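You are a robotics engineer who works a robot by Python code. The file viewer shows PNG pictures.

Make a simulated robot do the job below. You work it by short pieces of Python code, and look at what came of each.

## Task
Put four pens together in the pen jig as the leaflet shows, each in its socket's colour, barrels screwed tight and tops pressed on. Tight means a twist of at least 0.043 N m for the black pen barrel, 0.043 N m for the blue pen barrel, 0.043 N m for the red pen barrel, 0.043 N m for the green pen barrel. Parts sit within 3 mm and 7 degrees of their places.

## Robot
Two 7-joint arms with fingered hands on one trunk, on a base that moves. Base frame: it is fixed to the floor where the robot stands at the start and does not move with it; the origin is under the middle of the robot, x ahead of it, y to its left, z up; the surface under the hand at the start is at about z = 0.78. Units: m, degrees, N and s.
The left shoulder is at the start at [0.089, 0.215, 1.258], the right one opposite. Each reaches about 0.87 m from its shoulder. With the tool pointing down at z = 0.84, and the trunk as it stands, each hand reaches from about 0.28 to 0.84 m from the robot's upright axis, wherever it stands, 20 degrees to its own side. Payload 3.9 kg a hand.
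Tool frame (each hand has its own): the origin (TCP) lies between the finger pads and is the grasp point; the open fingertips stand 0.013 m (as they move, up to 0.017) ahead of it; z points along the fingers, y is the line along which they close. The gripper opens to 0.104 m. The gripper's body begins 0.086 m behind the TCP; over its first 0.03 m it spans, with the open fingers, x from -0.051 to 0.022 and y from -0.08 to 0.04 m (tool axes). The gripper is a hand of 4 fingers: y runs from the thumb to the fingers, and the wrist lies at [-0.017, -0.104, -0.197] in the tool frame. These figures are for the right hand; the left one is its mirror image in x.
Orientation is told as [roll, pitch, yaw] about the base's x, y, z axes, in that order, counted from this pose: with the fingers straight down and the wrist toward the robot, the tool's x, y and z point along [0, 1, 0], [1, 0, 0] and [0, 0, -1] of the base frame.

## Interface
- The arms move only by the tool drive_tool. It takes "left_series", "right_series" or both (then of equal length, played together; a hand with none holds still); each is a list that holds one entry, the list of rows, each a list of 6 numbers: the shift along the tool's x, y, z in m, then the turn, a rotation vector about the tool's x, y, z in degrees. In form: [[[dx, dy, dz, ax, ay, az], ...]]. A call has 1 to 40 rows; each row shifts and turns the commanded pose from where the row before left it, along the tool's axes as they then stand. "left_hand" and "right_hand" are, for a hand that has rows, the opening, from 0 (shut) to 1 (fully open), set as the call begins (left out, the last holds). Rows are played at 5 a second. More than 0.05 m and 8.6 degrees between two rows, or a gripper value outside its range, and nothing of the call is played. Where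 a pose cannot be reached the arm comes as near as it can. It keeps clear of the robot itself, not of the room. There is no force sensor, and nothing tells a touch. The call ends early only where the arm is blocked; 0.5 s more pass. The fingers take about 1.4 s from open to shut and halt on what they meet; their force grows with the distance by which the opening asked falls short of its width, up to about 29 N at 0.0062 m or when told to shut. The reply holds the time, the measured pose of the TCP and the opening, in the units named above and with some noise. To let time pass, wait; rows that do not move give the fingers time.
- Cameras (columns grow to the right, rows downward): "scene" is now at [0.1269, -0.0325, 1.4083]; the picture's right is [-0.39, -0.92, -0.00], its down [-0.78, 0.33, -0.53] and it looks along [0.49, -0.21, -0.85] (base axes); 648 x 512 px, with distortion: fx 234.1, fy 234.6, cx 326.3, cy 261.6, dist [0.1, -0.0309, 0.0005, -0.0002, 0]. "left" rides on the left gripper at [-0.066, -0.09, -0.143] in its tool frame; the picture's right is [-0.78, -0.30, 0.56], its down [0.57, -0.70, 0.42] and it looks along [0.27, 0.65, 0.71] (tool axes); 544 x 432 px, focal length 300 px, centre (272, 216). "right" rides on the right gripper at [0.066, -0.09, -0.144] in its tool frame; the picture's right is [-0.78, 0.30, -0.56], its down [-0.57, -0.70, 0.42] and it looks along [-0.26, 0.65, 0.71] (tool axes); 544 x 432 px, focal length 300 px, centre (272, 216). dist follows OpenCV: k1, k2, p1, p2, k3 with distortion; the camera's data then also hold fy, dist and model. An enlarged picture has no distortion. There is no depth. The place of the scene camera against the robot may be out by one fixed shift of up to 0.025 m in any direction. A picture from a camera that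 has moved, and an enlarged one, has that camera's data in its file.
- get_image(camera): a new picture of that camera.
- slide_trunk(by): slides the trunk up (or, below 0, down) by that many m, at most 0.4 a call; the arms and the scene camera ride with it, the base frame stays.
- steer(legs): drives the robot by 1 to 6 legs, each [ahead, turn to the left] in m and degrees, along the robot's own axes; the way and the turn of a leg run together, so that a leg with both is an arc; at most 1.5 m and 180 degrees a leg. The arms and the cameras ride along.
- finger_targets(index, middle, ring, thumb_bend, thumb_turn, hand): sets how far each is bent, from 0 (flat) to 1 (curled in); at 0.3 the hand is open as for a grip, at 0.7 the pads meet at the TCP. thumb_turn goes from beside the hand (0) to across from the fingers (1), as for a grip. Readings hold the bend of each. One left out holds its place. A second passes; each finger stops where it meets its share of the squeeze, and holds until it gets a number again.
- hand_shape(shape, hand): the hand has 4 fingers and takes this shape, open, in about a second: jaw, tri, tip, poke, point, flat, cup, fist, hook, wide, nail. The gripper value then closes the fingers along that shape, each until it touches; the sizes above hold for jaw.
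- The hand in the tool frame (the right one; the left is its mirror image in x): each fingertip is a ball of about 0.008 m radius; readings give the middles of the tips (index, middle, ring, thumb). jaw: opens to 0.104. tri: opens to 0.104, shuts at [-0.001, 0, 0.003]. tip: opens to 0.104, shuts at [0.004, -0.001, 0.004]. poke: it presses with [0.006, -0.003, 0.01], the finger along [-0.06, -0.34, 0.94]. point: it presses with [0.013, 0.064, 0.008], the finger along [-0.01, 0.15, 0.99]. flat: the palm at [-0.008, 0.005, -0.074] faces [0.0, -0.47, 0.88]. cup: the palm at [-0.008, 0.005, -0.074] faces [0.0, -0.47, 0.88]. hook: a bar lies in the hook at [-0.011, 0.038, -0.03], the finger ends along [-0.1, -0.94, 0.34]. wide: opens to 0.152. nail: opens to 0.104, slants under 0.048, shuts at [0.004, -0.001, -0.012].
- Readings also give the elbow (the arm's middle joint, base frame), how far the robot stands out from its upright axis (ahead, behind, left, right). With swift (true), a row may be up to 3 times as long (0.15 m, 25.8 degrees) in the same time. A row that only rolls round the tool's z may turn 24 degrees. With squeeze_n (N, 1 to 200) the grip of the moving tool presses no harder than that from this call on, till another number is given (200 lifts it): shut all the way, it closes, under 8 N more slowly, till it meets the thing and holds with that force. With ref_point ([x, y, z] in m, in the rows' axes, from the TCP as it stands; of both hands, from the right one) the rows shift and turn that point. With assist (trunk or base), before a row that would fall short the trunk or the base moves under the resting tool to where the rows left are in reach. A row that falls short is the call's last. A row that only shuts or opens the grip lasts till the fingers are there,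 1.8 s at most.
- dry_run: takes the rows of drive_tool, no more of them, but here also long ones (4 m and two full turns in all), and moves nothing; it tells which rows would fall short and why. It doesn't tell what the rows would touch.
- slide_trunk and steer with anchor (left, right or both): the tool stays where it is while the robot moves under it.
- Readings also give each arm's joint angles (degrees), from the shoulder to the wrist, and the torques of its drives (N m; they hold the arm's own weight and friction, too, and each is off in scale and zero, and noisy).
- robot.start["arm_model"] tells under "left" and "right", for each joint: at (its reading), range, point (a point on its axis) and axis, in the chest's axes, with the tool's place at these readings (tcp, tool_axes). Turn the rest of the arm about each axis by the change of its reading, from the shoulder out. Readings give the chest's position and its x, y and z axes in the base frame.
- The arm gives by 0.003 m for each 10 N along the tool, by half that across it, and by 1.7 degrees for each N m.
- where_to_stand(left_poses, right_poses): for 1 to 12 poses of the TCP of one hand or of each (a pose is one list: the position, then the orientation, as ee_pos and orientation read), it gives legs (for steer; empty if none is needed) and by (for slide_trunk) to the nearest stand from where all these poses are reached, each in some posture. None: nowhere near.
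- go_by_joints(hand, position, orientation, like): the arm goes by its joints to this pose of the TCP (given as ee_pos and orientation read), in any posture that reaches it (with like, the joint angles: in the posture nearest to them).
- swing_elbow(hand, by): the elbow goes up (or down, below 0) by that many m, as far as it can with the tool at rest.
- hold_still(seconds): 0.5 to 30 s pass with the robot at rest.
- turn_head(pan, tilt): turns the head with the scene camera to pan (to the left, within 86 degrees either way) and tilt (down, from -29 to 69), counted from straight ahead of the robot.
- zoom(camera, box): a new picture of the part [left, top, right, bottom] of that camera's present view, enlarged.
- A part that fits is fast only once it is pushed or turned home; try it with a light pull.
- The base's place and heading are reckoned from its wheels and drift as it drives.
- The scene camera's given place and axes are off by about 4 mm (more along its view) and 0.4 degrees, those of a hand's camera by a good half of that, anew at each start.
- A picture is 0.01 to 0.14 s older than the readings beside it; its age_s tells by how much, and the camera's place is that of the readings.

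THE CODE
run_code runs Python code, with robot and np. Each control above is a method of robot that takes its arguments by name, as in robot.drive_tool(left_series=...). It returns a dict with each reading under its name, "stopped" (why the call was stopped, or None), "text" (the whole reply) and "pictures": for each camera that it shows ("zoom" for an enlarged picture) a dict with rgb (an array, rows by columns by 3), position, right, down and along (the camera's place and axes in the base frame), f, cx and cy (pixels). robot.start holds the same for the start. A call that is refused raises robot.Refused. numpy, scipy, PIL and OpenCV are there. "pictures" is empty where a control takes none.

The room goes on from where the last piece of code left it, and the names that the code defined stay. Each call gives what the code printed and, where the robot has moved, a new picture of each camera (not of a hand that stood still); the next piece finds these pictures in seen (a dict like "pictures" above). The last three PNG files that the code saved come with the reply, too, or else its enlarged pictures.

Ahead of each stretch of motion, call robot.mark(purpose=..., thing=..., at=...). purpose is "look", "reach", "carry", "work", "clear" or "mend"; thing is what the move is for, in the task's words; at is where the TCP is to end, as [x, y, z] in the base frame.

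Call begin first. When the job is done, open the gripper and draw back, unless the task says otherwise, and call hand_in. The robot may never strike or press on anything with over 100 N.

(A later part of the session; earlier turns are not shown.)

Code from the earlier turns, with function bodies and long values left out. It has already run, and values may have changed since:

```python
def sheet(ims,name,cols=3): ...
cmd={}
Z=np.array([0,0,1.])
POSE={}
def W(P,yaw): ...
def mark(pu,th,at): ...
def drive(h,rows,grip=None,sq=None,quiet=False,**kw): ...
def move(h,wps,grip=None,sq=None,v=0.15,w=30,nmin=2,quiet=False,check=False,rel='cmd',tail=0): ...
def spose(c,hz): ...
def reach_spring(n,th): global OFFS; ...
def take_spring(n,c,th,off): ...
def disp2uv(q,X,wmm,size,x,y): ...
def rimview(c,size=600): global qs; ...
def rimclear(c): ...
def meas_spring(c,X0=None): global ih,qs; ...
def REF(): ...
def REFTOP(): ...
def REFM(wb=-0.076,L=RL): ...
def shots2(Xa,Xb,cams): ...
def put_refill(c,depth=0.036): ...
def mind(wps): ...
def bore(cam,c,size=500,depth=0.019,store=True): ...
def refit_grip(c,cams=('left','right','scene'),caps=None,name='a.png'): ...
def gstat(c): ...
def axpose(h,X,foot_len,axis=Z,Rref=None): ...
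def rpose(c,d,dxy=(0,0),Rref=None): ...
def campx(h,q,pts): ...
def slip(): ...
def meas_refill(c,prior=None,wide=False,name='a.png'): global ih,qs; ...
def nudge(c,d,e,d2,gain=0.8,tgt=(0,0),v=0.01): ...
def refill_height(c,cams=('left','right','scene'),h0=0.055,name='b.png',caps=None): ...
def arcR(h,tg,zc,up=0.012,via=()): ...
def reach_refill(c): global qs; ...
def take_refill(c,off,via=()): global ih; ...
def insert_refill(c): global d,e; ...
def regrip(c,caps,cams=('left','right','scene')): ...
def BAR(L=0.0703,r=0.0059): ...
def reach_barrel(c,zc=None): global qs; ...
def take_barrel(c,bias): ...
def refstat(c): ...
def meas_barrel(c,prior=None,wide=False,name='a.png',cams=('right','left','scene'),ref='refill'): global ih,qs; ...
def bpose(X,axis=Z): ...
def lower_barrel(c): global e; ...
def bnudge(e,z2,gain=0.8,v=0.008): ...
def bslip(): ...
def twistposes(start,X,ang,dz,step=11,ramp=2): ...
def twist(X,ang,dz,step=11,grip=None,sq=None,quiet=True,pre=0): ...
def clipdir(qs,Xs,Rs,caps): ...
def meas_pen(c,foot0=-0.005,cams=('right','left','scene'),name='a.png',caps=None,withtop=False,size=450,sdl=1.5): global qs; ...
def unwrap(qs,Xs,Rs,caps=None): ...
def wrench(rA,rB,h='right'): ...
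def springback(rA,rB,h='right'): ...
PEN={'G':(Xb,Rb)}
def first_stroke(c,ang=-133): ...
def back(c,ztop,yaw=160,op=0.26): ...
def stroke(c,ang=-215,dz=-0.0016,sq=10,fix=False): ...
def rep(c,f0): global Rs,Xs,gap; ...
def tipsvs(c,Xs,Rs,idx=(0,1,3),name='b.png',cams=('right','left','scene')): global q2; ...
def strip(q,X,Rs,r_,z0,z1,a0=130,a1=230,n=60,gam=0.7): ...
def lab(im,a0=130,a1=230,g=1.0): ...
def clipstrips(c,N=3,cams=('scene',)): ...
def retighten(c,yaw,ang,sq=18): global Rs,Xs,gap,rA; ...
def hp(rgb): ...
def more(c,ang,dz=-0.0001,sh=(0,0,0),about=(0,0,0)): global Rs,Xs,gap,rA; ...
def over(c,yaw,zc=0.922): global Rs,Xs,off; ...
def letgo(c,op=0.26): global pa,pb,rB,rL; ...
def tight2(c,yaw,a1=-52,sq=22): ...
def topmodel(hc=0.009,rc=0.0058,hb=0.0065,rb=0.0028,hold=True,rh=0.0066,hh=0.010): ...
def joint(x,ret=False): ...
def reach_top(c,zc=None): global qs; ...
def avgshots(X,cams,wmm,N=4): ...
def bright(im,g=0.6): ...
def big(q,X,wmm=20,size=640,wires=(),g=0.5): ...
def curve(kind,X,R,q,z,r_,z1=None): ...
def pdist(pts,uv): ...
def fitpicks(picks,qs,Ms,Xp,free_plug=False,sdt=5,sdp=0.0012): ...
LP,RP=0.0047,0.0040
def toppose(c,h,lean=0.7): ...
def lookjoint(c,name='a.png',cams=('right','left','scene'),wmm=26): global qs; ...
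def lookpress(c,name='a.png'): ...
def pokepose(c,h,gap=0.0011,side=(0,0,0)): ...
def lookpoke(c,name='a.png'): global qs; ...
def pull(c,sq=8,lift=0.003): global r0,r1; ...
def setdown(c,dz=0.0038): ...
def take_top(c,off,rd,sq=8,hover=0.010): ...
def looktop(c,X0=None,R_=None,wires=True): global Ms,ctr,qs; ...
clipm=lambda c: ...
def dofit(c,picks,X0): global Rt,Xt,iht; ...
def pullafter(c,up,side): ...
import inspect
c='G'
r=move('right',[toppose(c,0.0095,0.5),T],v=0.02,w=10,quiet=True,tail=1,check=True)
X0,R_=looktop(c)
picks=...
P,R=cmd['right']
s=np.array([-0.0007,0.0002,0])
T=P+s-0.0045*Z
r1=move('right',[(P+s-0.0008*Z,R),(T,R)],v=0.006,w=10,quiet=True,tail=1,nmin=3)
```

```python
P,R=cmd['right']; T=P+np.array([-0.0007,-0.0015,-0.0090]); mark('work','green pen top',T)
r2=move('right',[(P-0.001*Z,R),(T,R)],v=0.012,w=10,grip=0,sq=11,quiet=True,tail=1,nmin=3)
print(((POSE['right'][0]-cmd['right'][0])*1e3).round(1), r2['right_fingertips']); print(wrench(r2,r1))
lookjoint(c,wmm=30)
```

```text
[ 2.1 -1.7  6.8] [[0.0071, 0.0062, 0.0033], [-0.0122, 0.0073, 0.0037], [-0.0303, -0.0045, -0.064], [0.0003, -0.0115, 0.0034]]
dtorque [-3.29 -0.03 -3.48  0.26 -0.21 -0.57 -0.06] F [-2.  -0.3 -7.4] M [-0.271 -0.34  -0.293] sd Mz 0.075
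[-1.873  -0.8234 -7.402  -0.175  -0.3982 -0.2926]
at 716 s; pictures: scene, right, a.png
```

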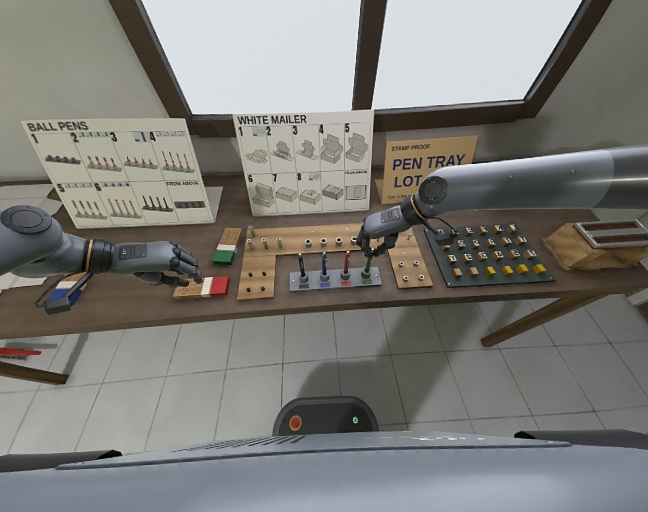

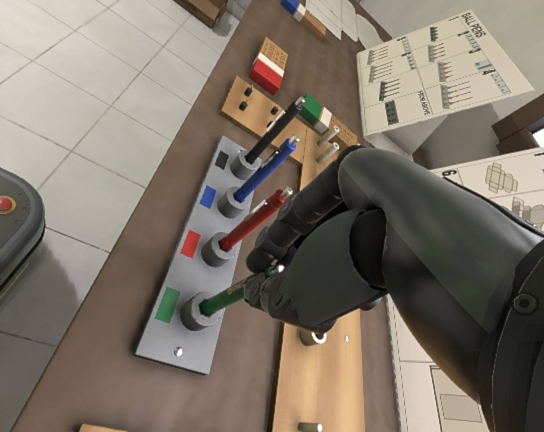

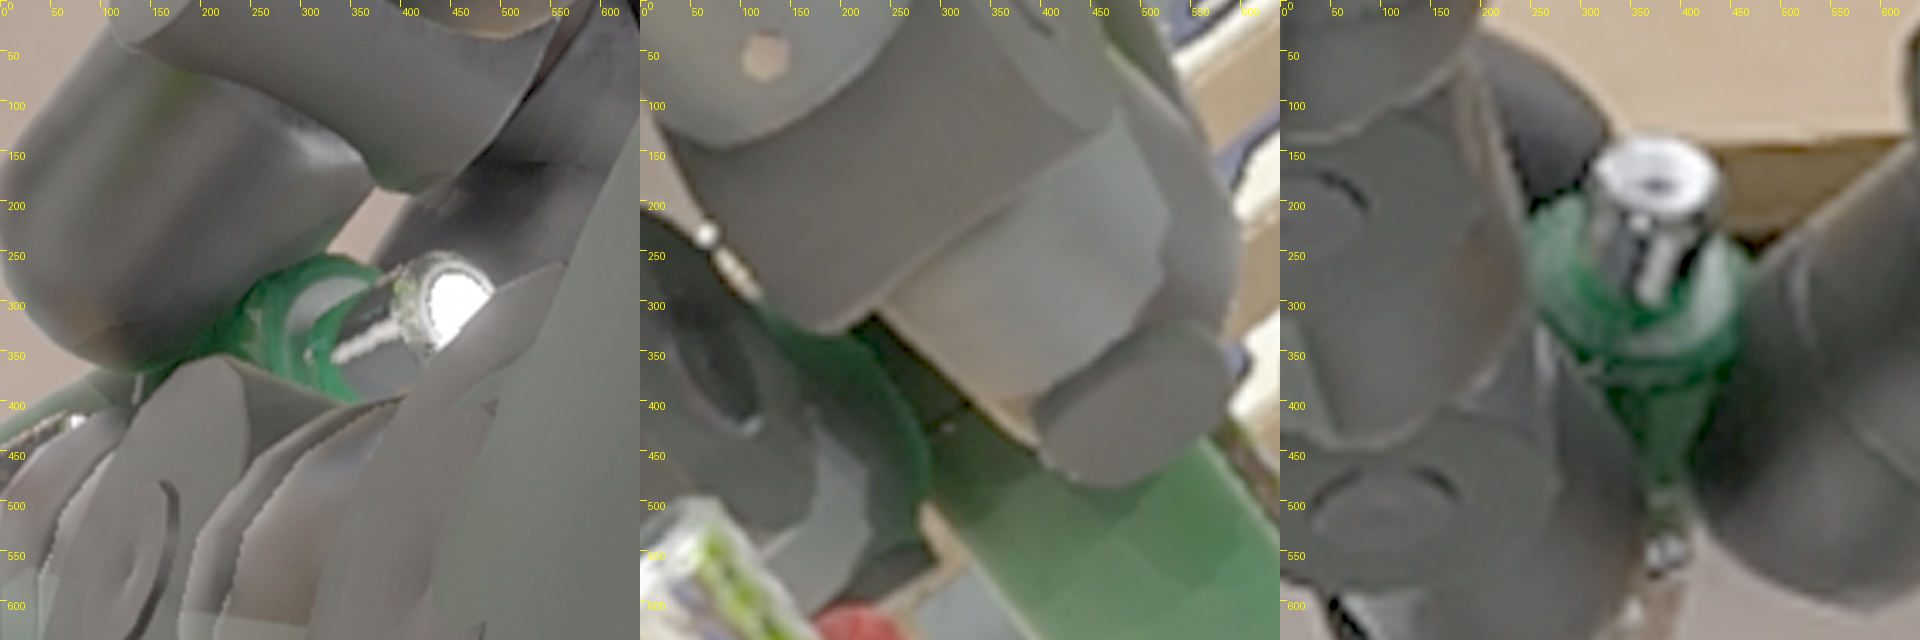

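```python
P,R=cmd['right']; T=P+np.array([0,0.0012,-0.0020]); mark('work','green pen top',T)
r2=move('right',[(T,R)],v=0.008,w=10,quiet=True,tail=0,nmin=2)
print(((POSE['right'][0]-cmd['right'][0])*1e3).round(1), r2['right_fingertips']); print(wrench(r2,r1))
print(pullafter(c,0.0108,np.array([0.0002,0.0,0])))
```

```text
[ 2.5 -0.4  7.6] [[0.0071, 0.0062, 0.0033], [-0.0122, 0.0073, 0.0037], [-0.0303, -0.0045, -0.064], [0.0003, -0.0115, 0.0034]]
dtorque [-4.08 -1.04 -4.84 -0.08 -0.33 -0.71 -0.05] F [ -0.3   0.3 -11.5] M [-0.424 -0.078 -0.248] sd Mz 0.075
[ -0.3294   0.2137 -11.541   -0.3895  -0.1839  -0.2477]
[[0.0071, 0.0062, 0.0033], [-0.011, 0.008, 0.0027], [-0.0303, -0.0045, -0.064], [-0.0007, -0.0109, 0.0032]] [ 1.  -2.1 -0.3]
G barrel top rel socket [ 0.67 -1.8  86.09] lean [ 0.5 -1. ] grip top z 23.33 gap 0.78 hex yaw 0.0 clip (np.float32(33.122105), np.float64(188.0)) [0.59, 0.55, 0.56] [0.42, 0.47, 0.66]
(array([ 0.3671, -0.2473,  0.8971]), array([[ 1.    ,  0.0001,  0.0085],
       [ 0.0001,  0.9998, -0.0182],
       [-0.0085,  0.0182,  0.9998]]), np.float64(0.0007790824220911298))
at 718 s; pictures: scene, right, b.png, a.png
```

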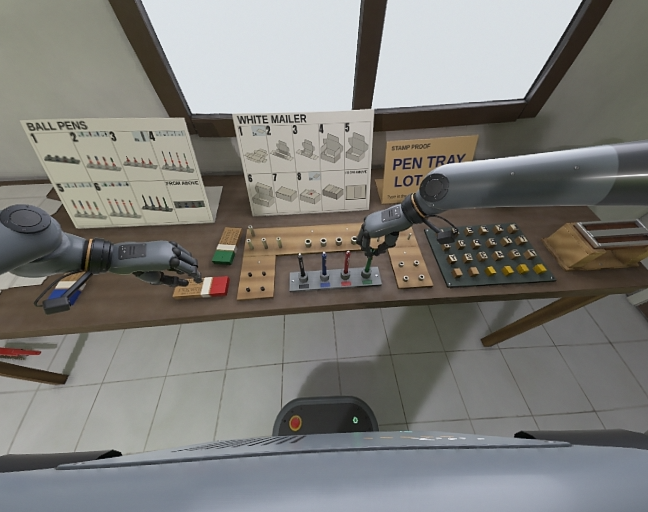

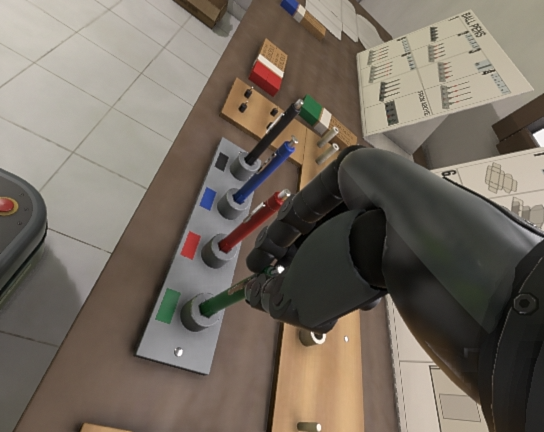

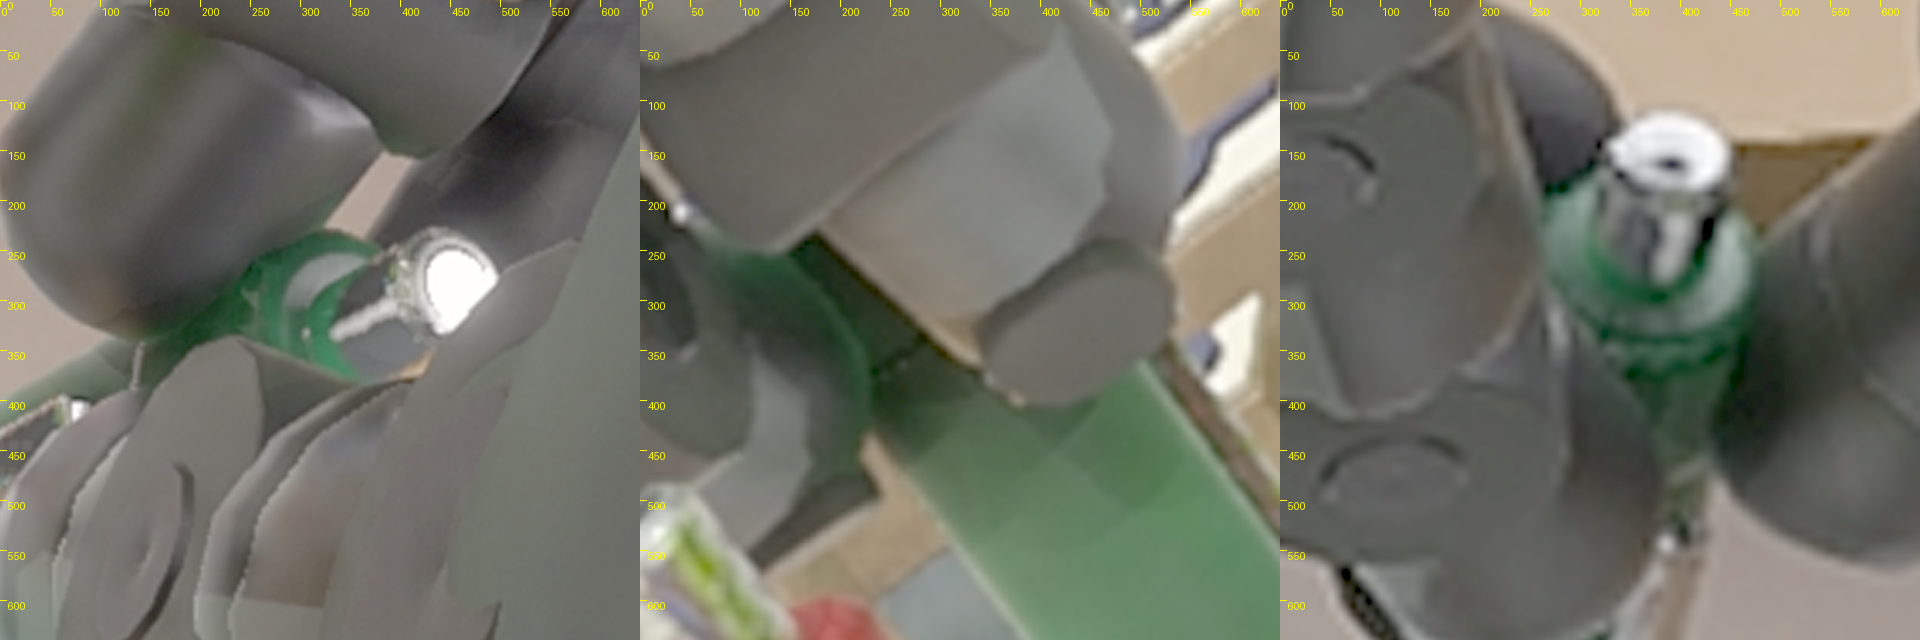

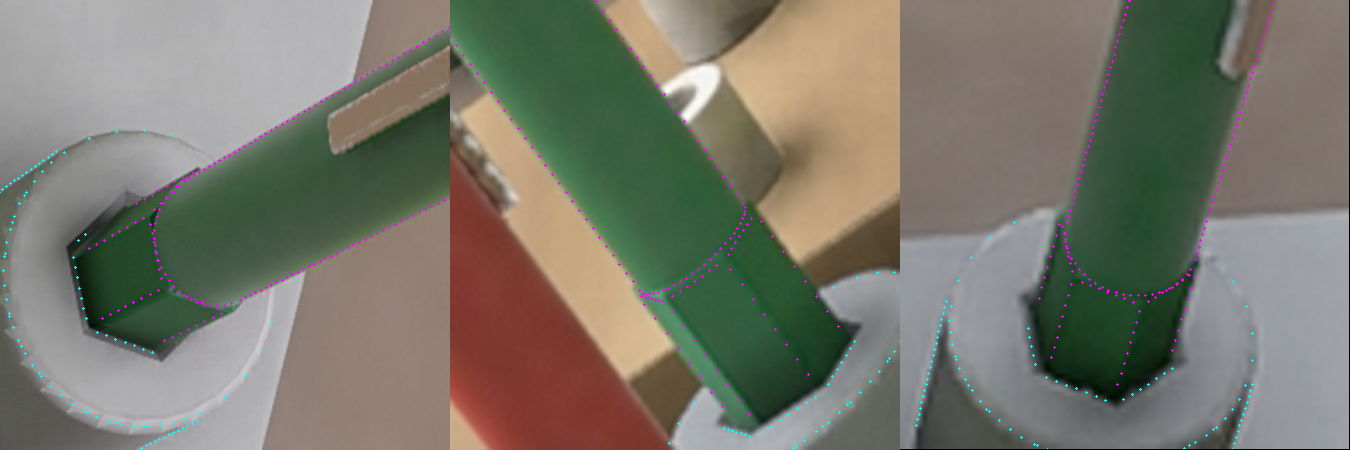

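```python
P,R=cmd['right']; T=P+np.array([-0.0005,0.0016,-0.0035]); mark('clear','green pen top',T)
move('right',[(T,R)],v=0.012,quiet=True,nmin=2)
drive('right',[[0.]*6],grip=0.22,quiet=True)
print(meas_pen('G',foot0=-0.008,withtop=True,name=None))
lookjoint('G','b.png',wmm=30)
```

```text
G barrel top rel socket [-0.53 -0.4  84.21] lean [-0.2 -0.1] grip top z 22.35 gap -0.13 hex yaw 0.5 clip (np.float32(27.596264), np.float64(188.0)) [0.57, 0.55, 0.59] [0.45, 0.45, 0.65]
(array([ 0.3659, -0.2459,  0.8953]), array([[ 1.    , -0.    , -0.0033],
       [-0.    ,  1.    , -0.0023],
       [ 0.0033,  0.0023,  1.    ]]), np.float64(-0.00013492692866788267))
at 720 s; pictures: scene, right, b.png
```

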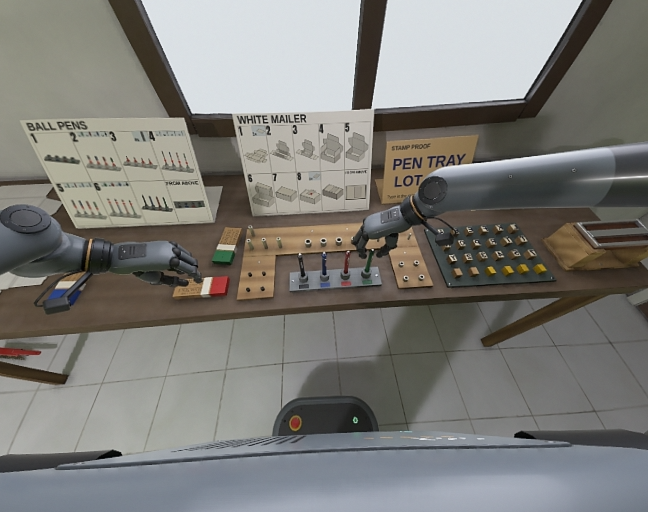

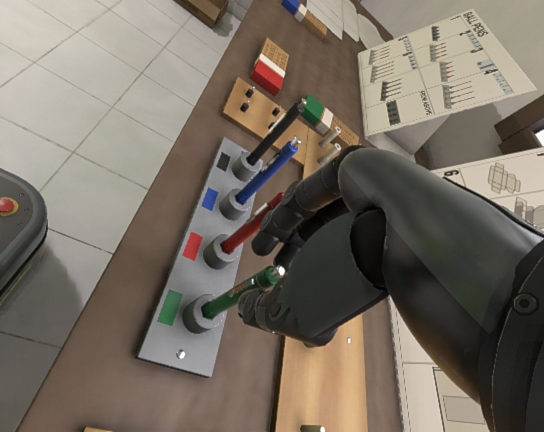

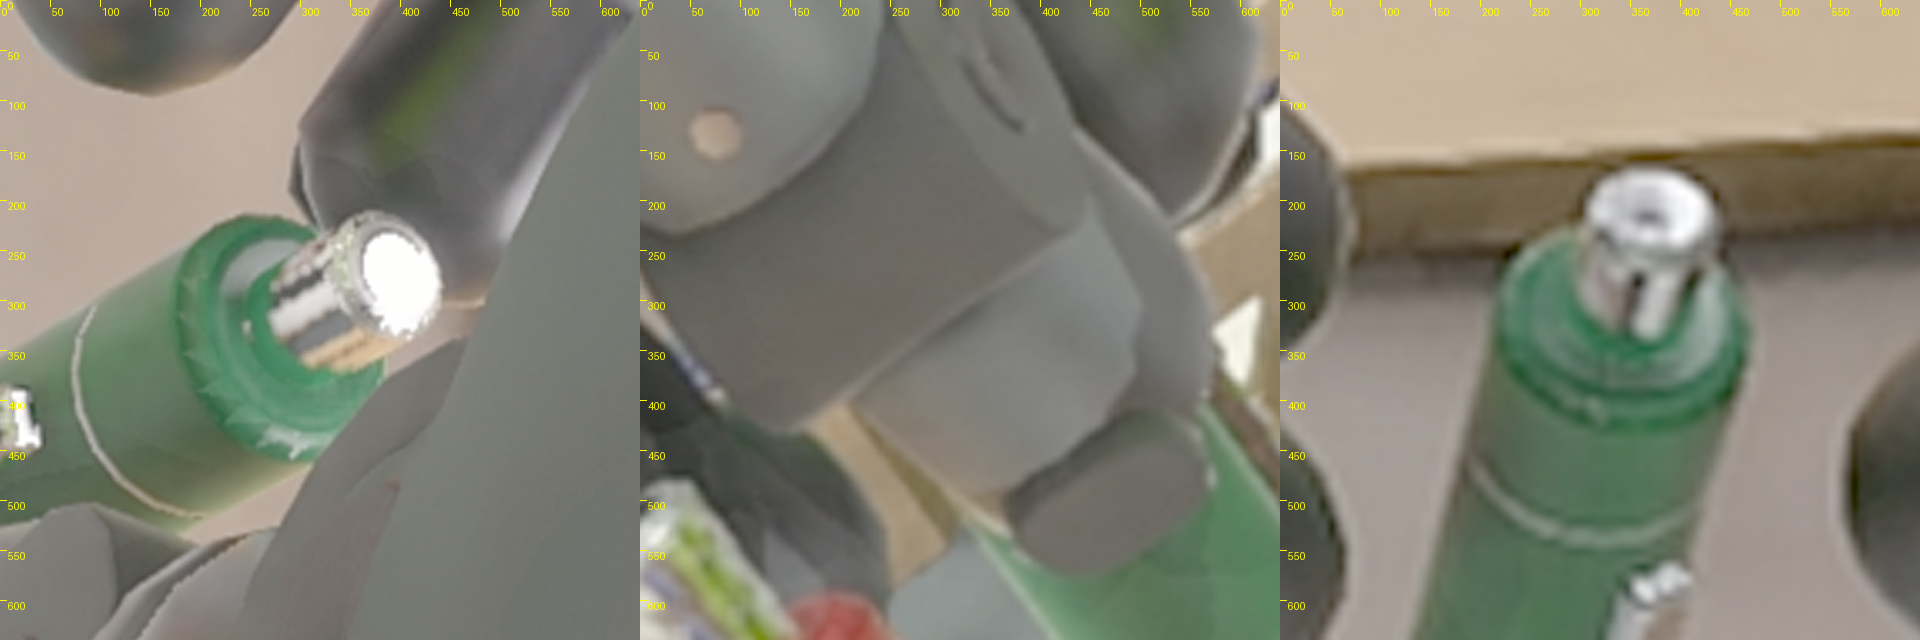

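```python
PEN['G']=(np.array([0.3659,-0.2459,0.8953]),np.eye(3))
P,R=cmd['right']; T1=P+np.array([0,-0.002,0.045]); T2=np.array([0.345,-0.36,1.0])
mark('clear','green pen top',T2)
r=move('right',[(P+0.015*Z,R),(T1,R)],v=0.09,quiet=True,check=True)
r=move('right',[(T1+np.array([-0.003,-0.025,0.025]),R),W(T2,55)],grip=0.8,v=0.14,w=30,quiet=True,check=True,tail=1)
print(r['text'][:600])
for c in 'KBRG':
    meas_pen(c,foot0=-0.008,cams=('left','scene'),withtop=True,name=None)
ctr=np.mean([PEN[c][0] for c in 'KBRG'],0)
qs=avgshots(ctr-0.04*Z,('scene',),260,2)
sheet([big(qs[0],ctr-0.04*Z,250,size=1200)[0] if 'size' in inspect.signature(big).parameters else big(qs[0],ctr-0.04*Z,250)[0]],'a.png',1)
ims=[]
for cam in ('scene','left'):
    for c in 'KBRG':
        q=avgshots(PEN[c][0]+0.005*Z,(cam,),60,2)[0]; ims.append(big(q,PEN[c][0]+0.005*Z,36)[0])
sheet(ims,'b.png',4)
```

```text
t: 723.5
left_ee_pos: [0.4108, 0.1906, 0.9138]
left_orientation: [-0.1, -15.0, -86.0]
left_width: 0.0155
left_shape: tip
left_bend: [0.63, 0.93, 0.95, 0.64, 1.0]
left_fingertips: [[-0.0078, 0.0148, 0.0059], [0.0108, -0.0044, -0.0465], [0.0304, -0.0069, -0.0539], [-0.0004, -0.0168, 0.0027]]
left_joint angles: [-11.0, 89.6, -8.0, 115.7, 134.7, -46.8, -76.2]
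left_joint torques: [7.04, 13.08, 8.92, 2.57, 0.18, 0.18, 0.02]
left_elbow: [0.1308, 0.4858, 1.2268]
right_ee_pos: [0.3449, -0.3612, 1.001]
right_orientation: [-0.2, 0.0, 54.8]
right_width: 0.085
right_shape: tri
right_bend: [0.38, 0.38, 0.95
K barrel top rel socket [-0.51  0.07 84.41] lean [-0.3 -0.1] grip top z 22.27 gap 0.15 hex yaw -0.6 clip (np.float32(20.64432), np.float64(212.0)) [0.6, 0.69] [0.48, 0.56]
B barrel top rel socket [-0.09 -0.09 84.23] lean [-0.  -0.2] grip top z 22.36 gap -0.13 hex yaw -2.9 clip (np.float32(17.412842), np.float64(200.0)) [0.56, 0.62] [0.48, 0.6]
R barrel top rel socket [-0.06  0.22 84.27] lean [0.  0.1] grip top z 22.57 gap -0.30 hex yaw -5.3 clip (np.float32(13.700393), np.float64(192.0)) [0.55, 0.65] [0.58, 0.63]
G barrel top rel socket [-0.64 -0.39 84.82] lean [-0.4 -0.3] grip top z 22.38 gap 0.45 hex yaw -0.8 clip (np.float32(26.683784), np.float64(184.0)) [0.54, 0.6] [0.46, 0.65]
at 723 s; pictures: scene, right, a.png
```

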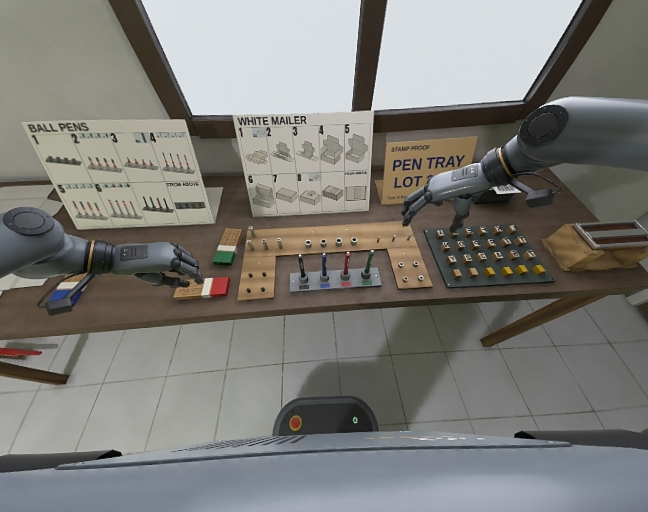

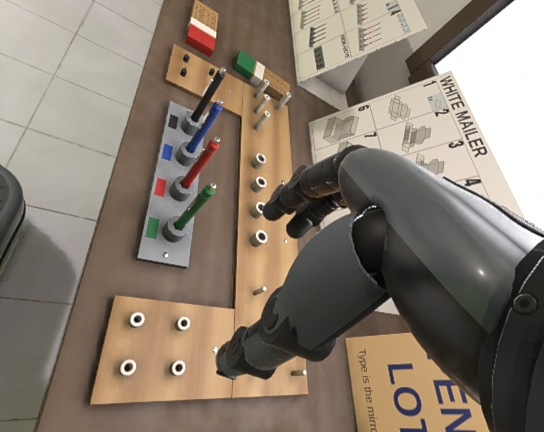

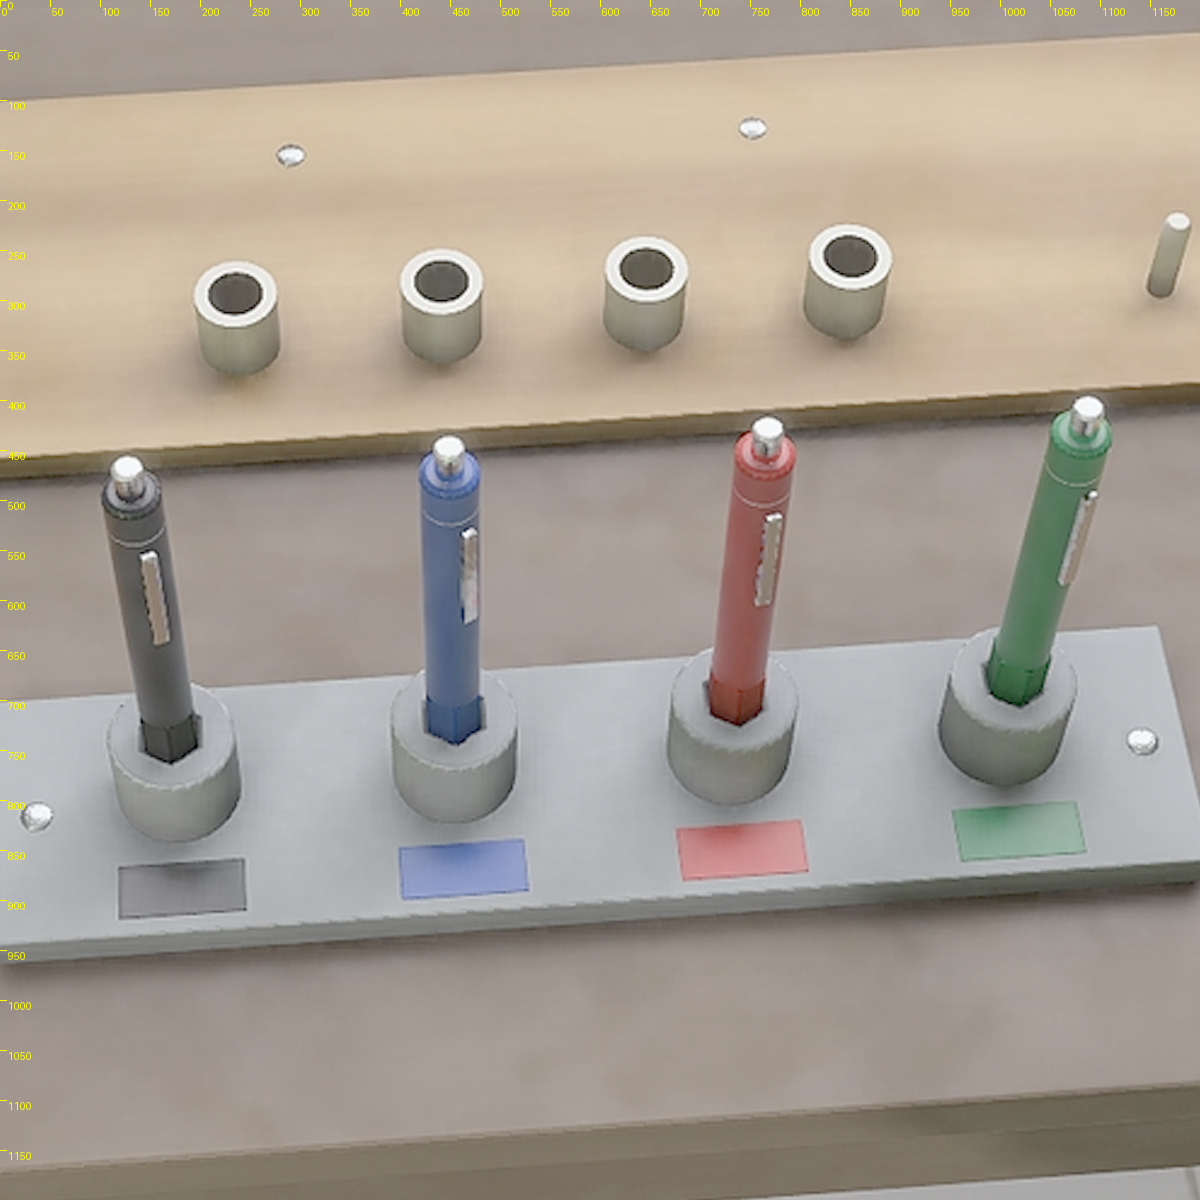

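```python
from PIL import Image
z=robot.zoom(camera='scene',box=[15,110,225,235])['pictures']['zoom']['rgb']
Image.fromarray(z).resize((z.shape[1]*2,z.shape[0]*2),Image.LANCZOS).save('a.png')
ims2=[np.array(Image.fromarray(np.asarray(i)).resize((400,400),Image.LANCZOS)) for i in ims]
Image.fromarray(np.vstack([np.hstack(ims2[:4]),np.hstack(ims2[4:])])).save('b.png')
s0=robot.start['pictures']['scene']['rgb']; s1=robot.get_image(camera='scene')['pictures']['scene']['rgb']
Image.fromarray(np.hstack([s0,s1])).resize((1944,768),Image.LANCZOS).save('c.png')
```

```text
at 723 s; pictures: a.png, b.png, c.png
```

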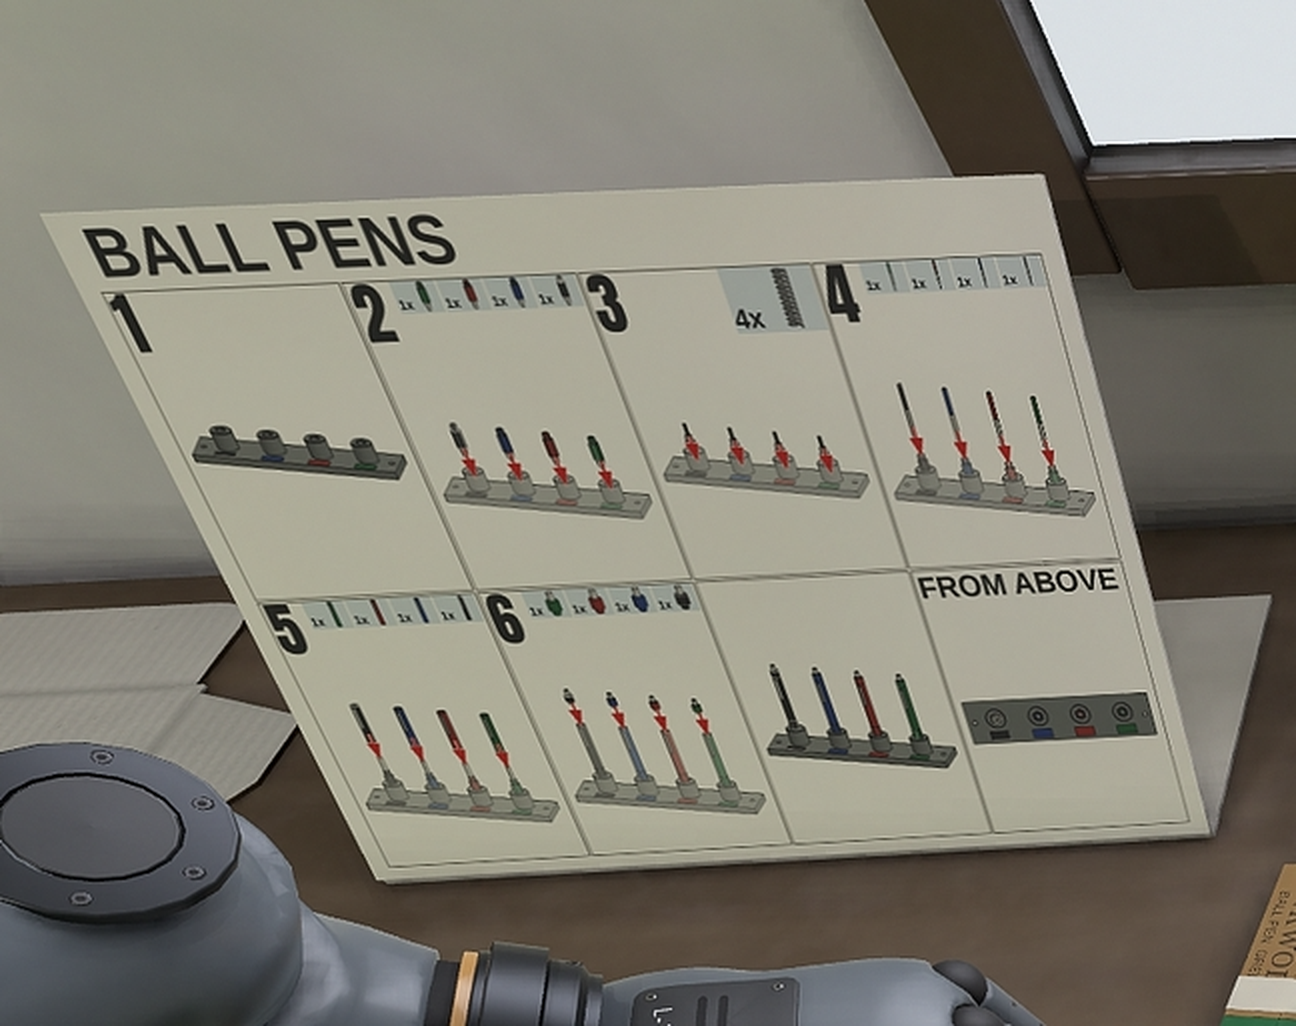

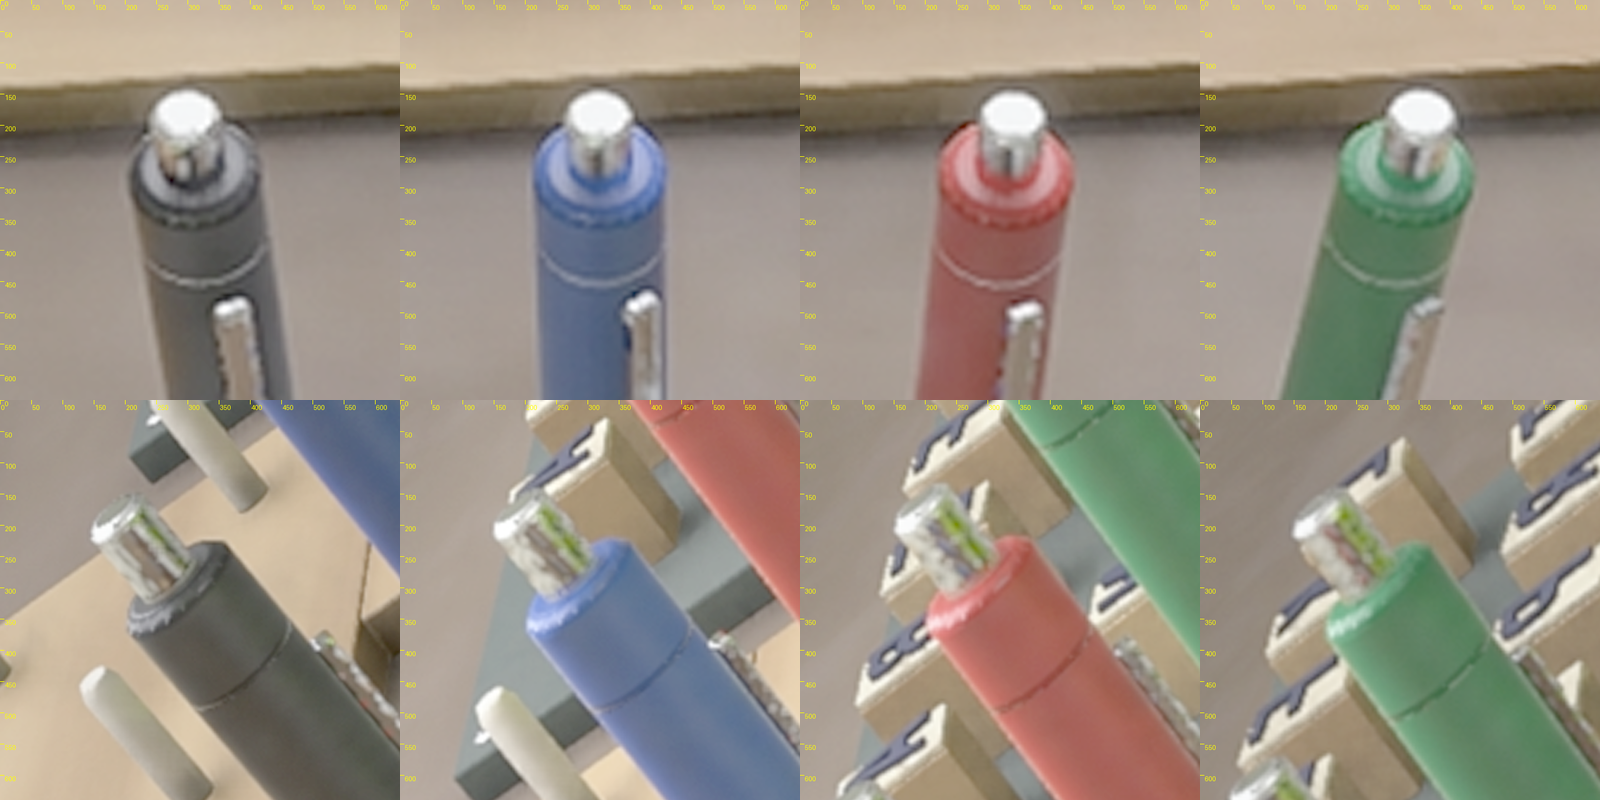

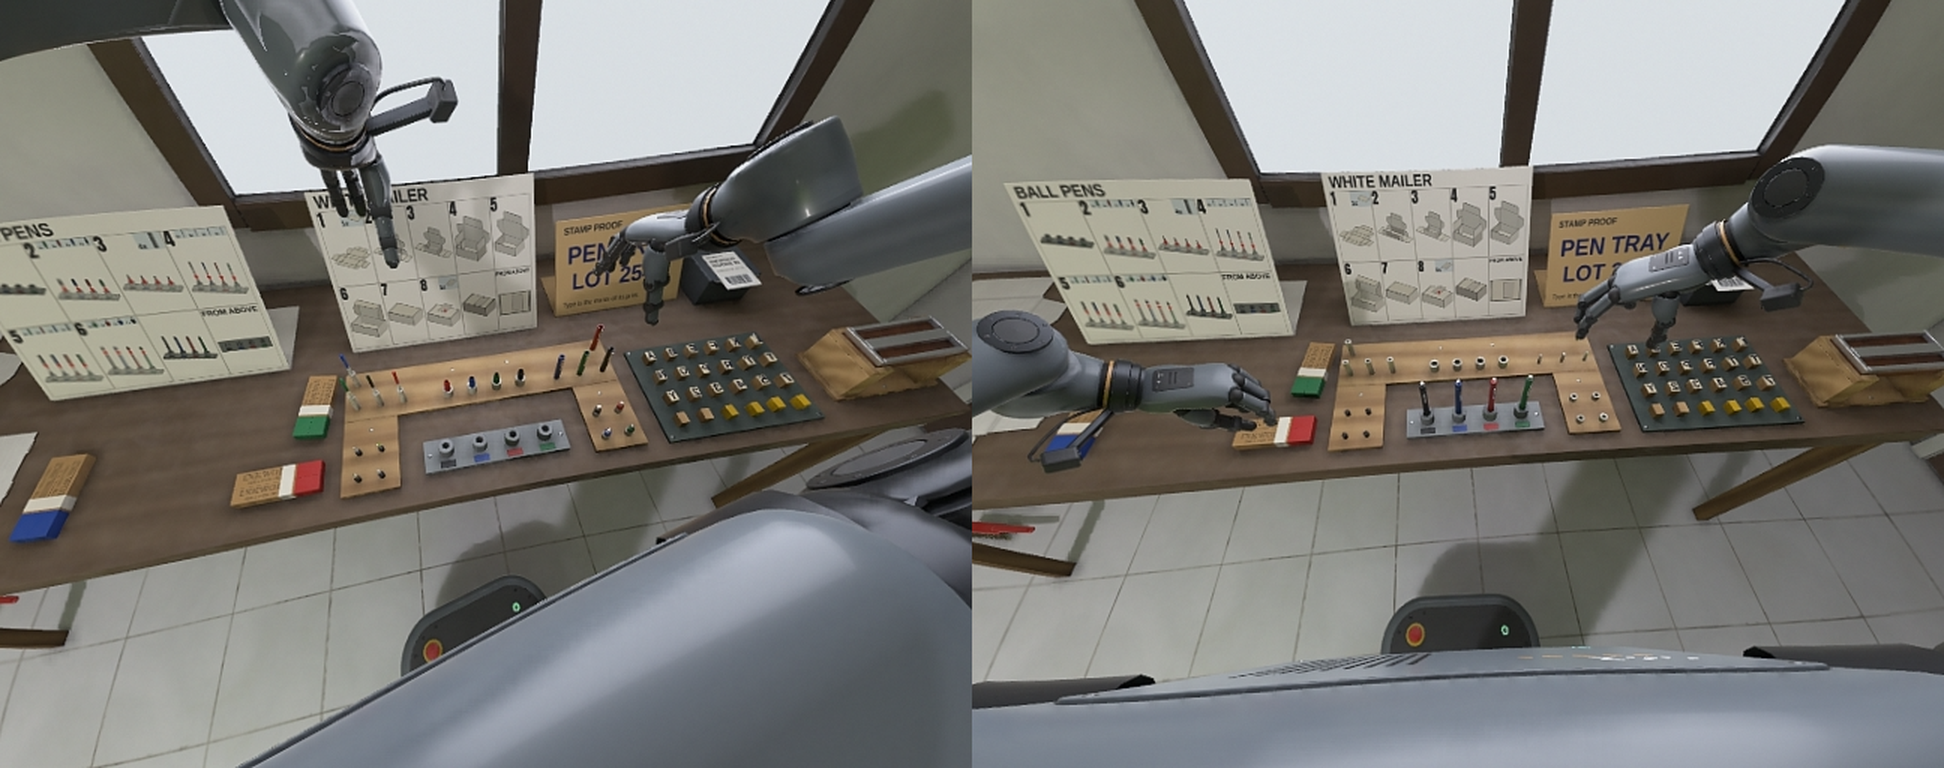

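Request:
hand_in()

```text
Handed in.
```

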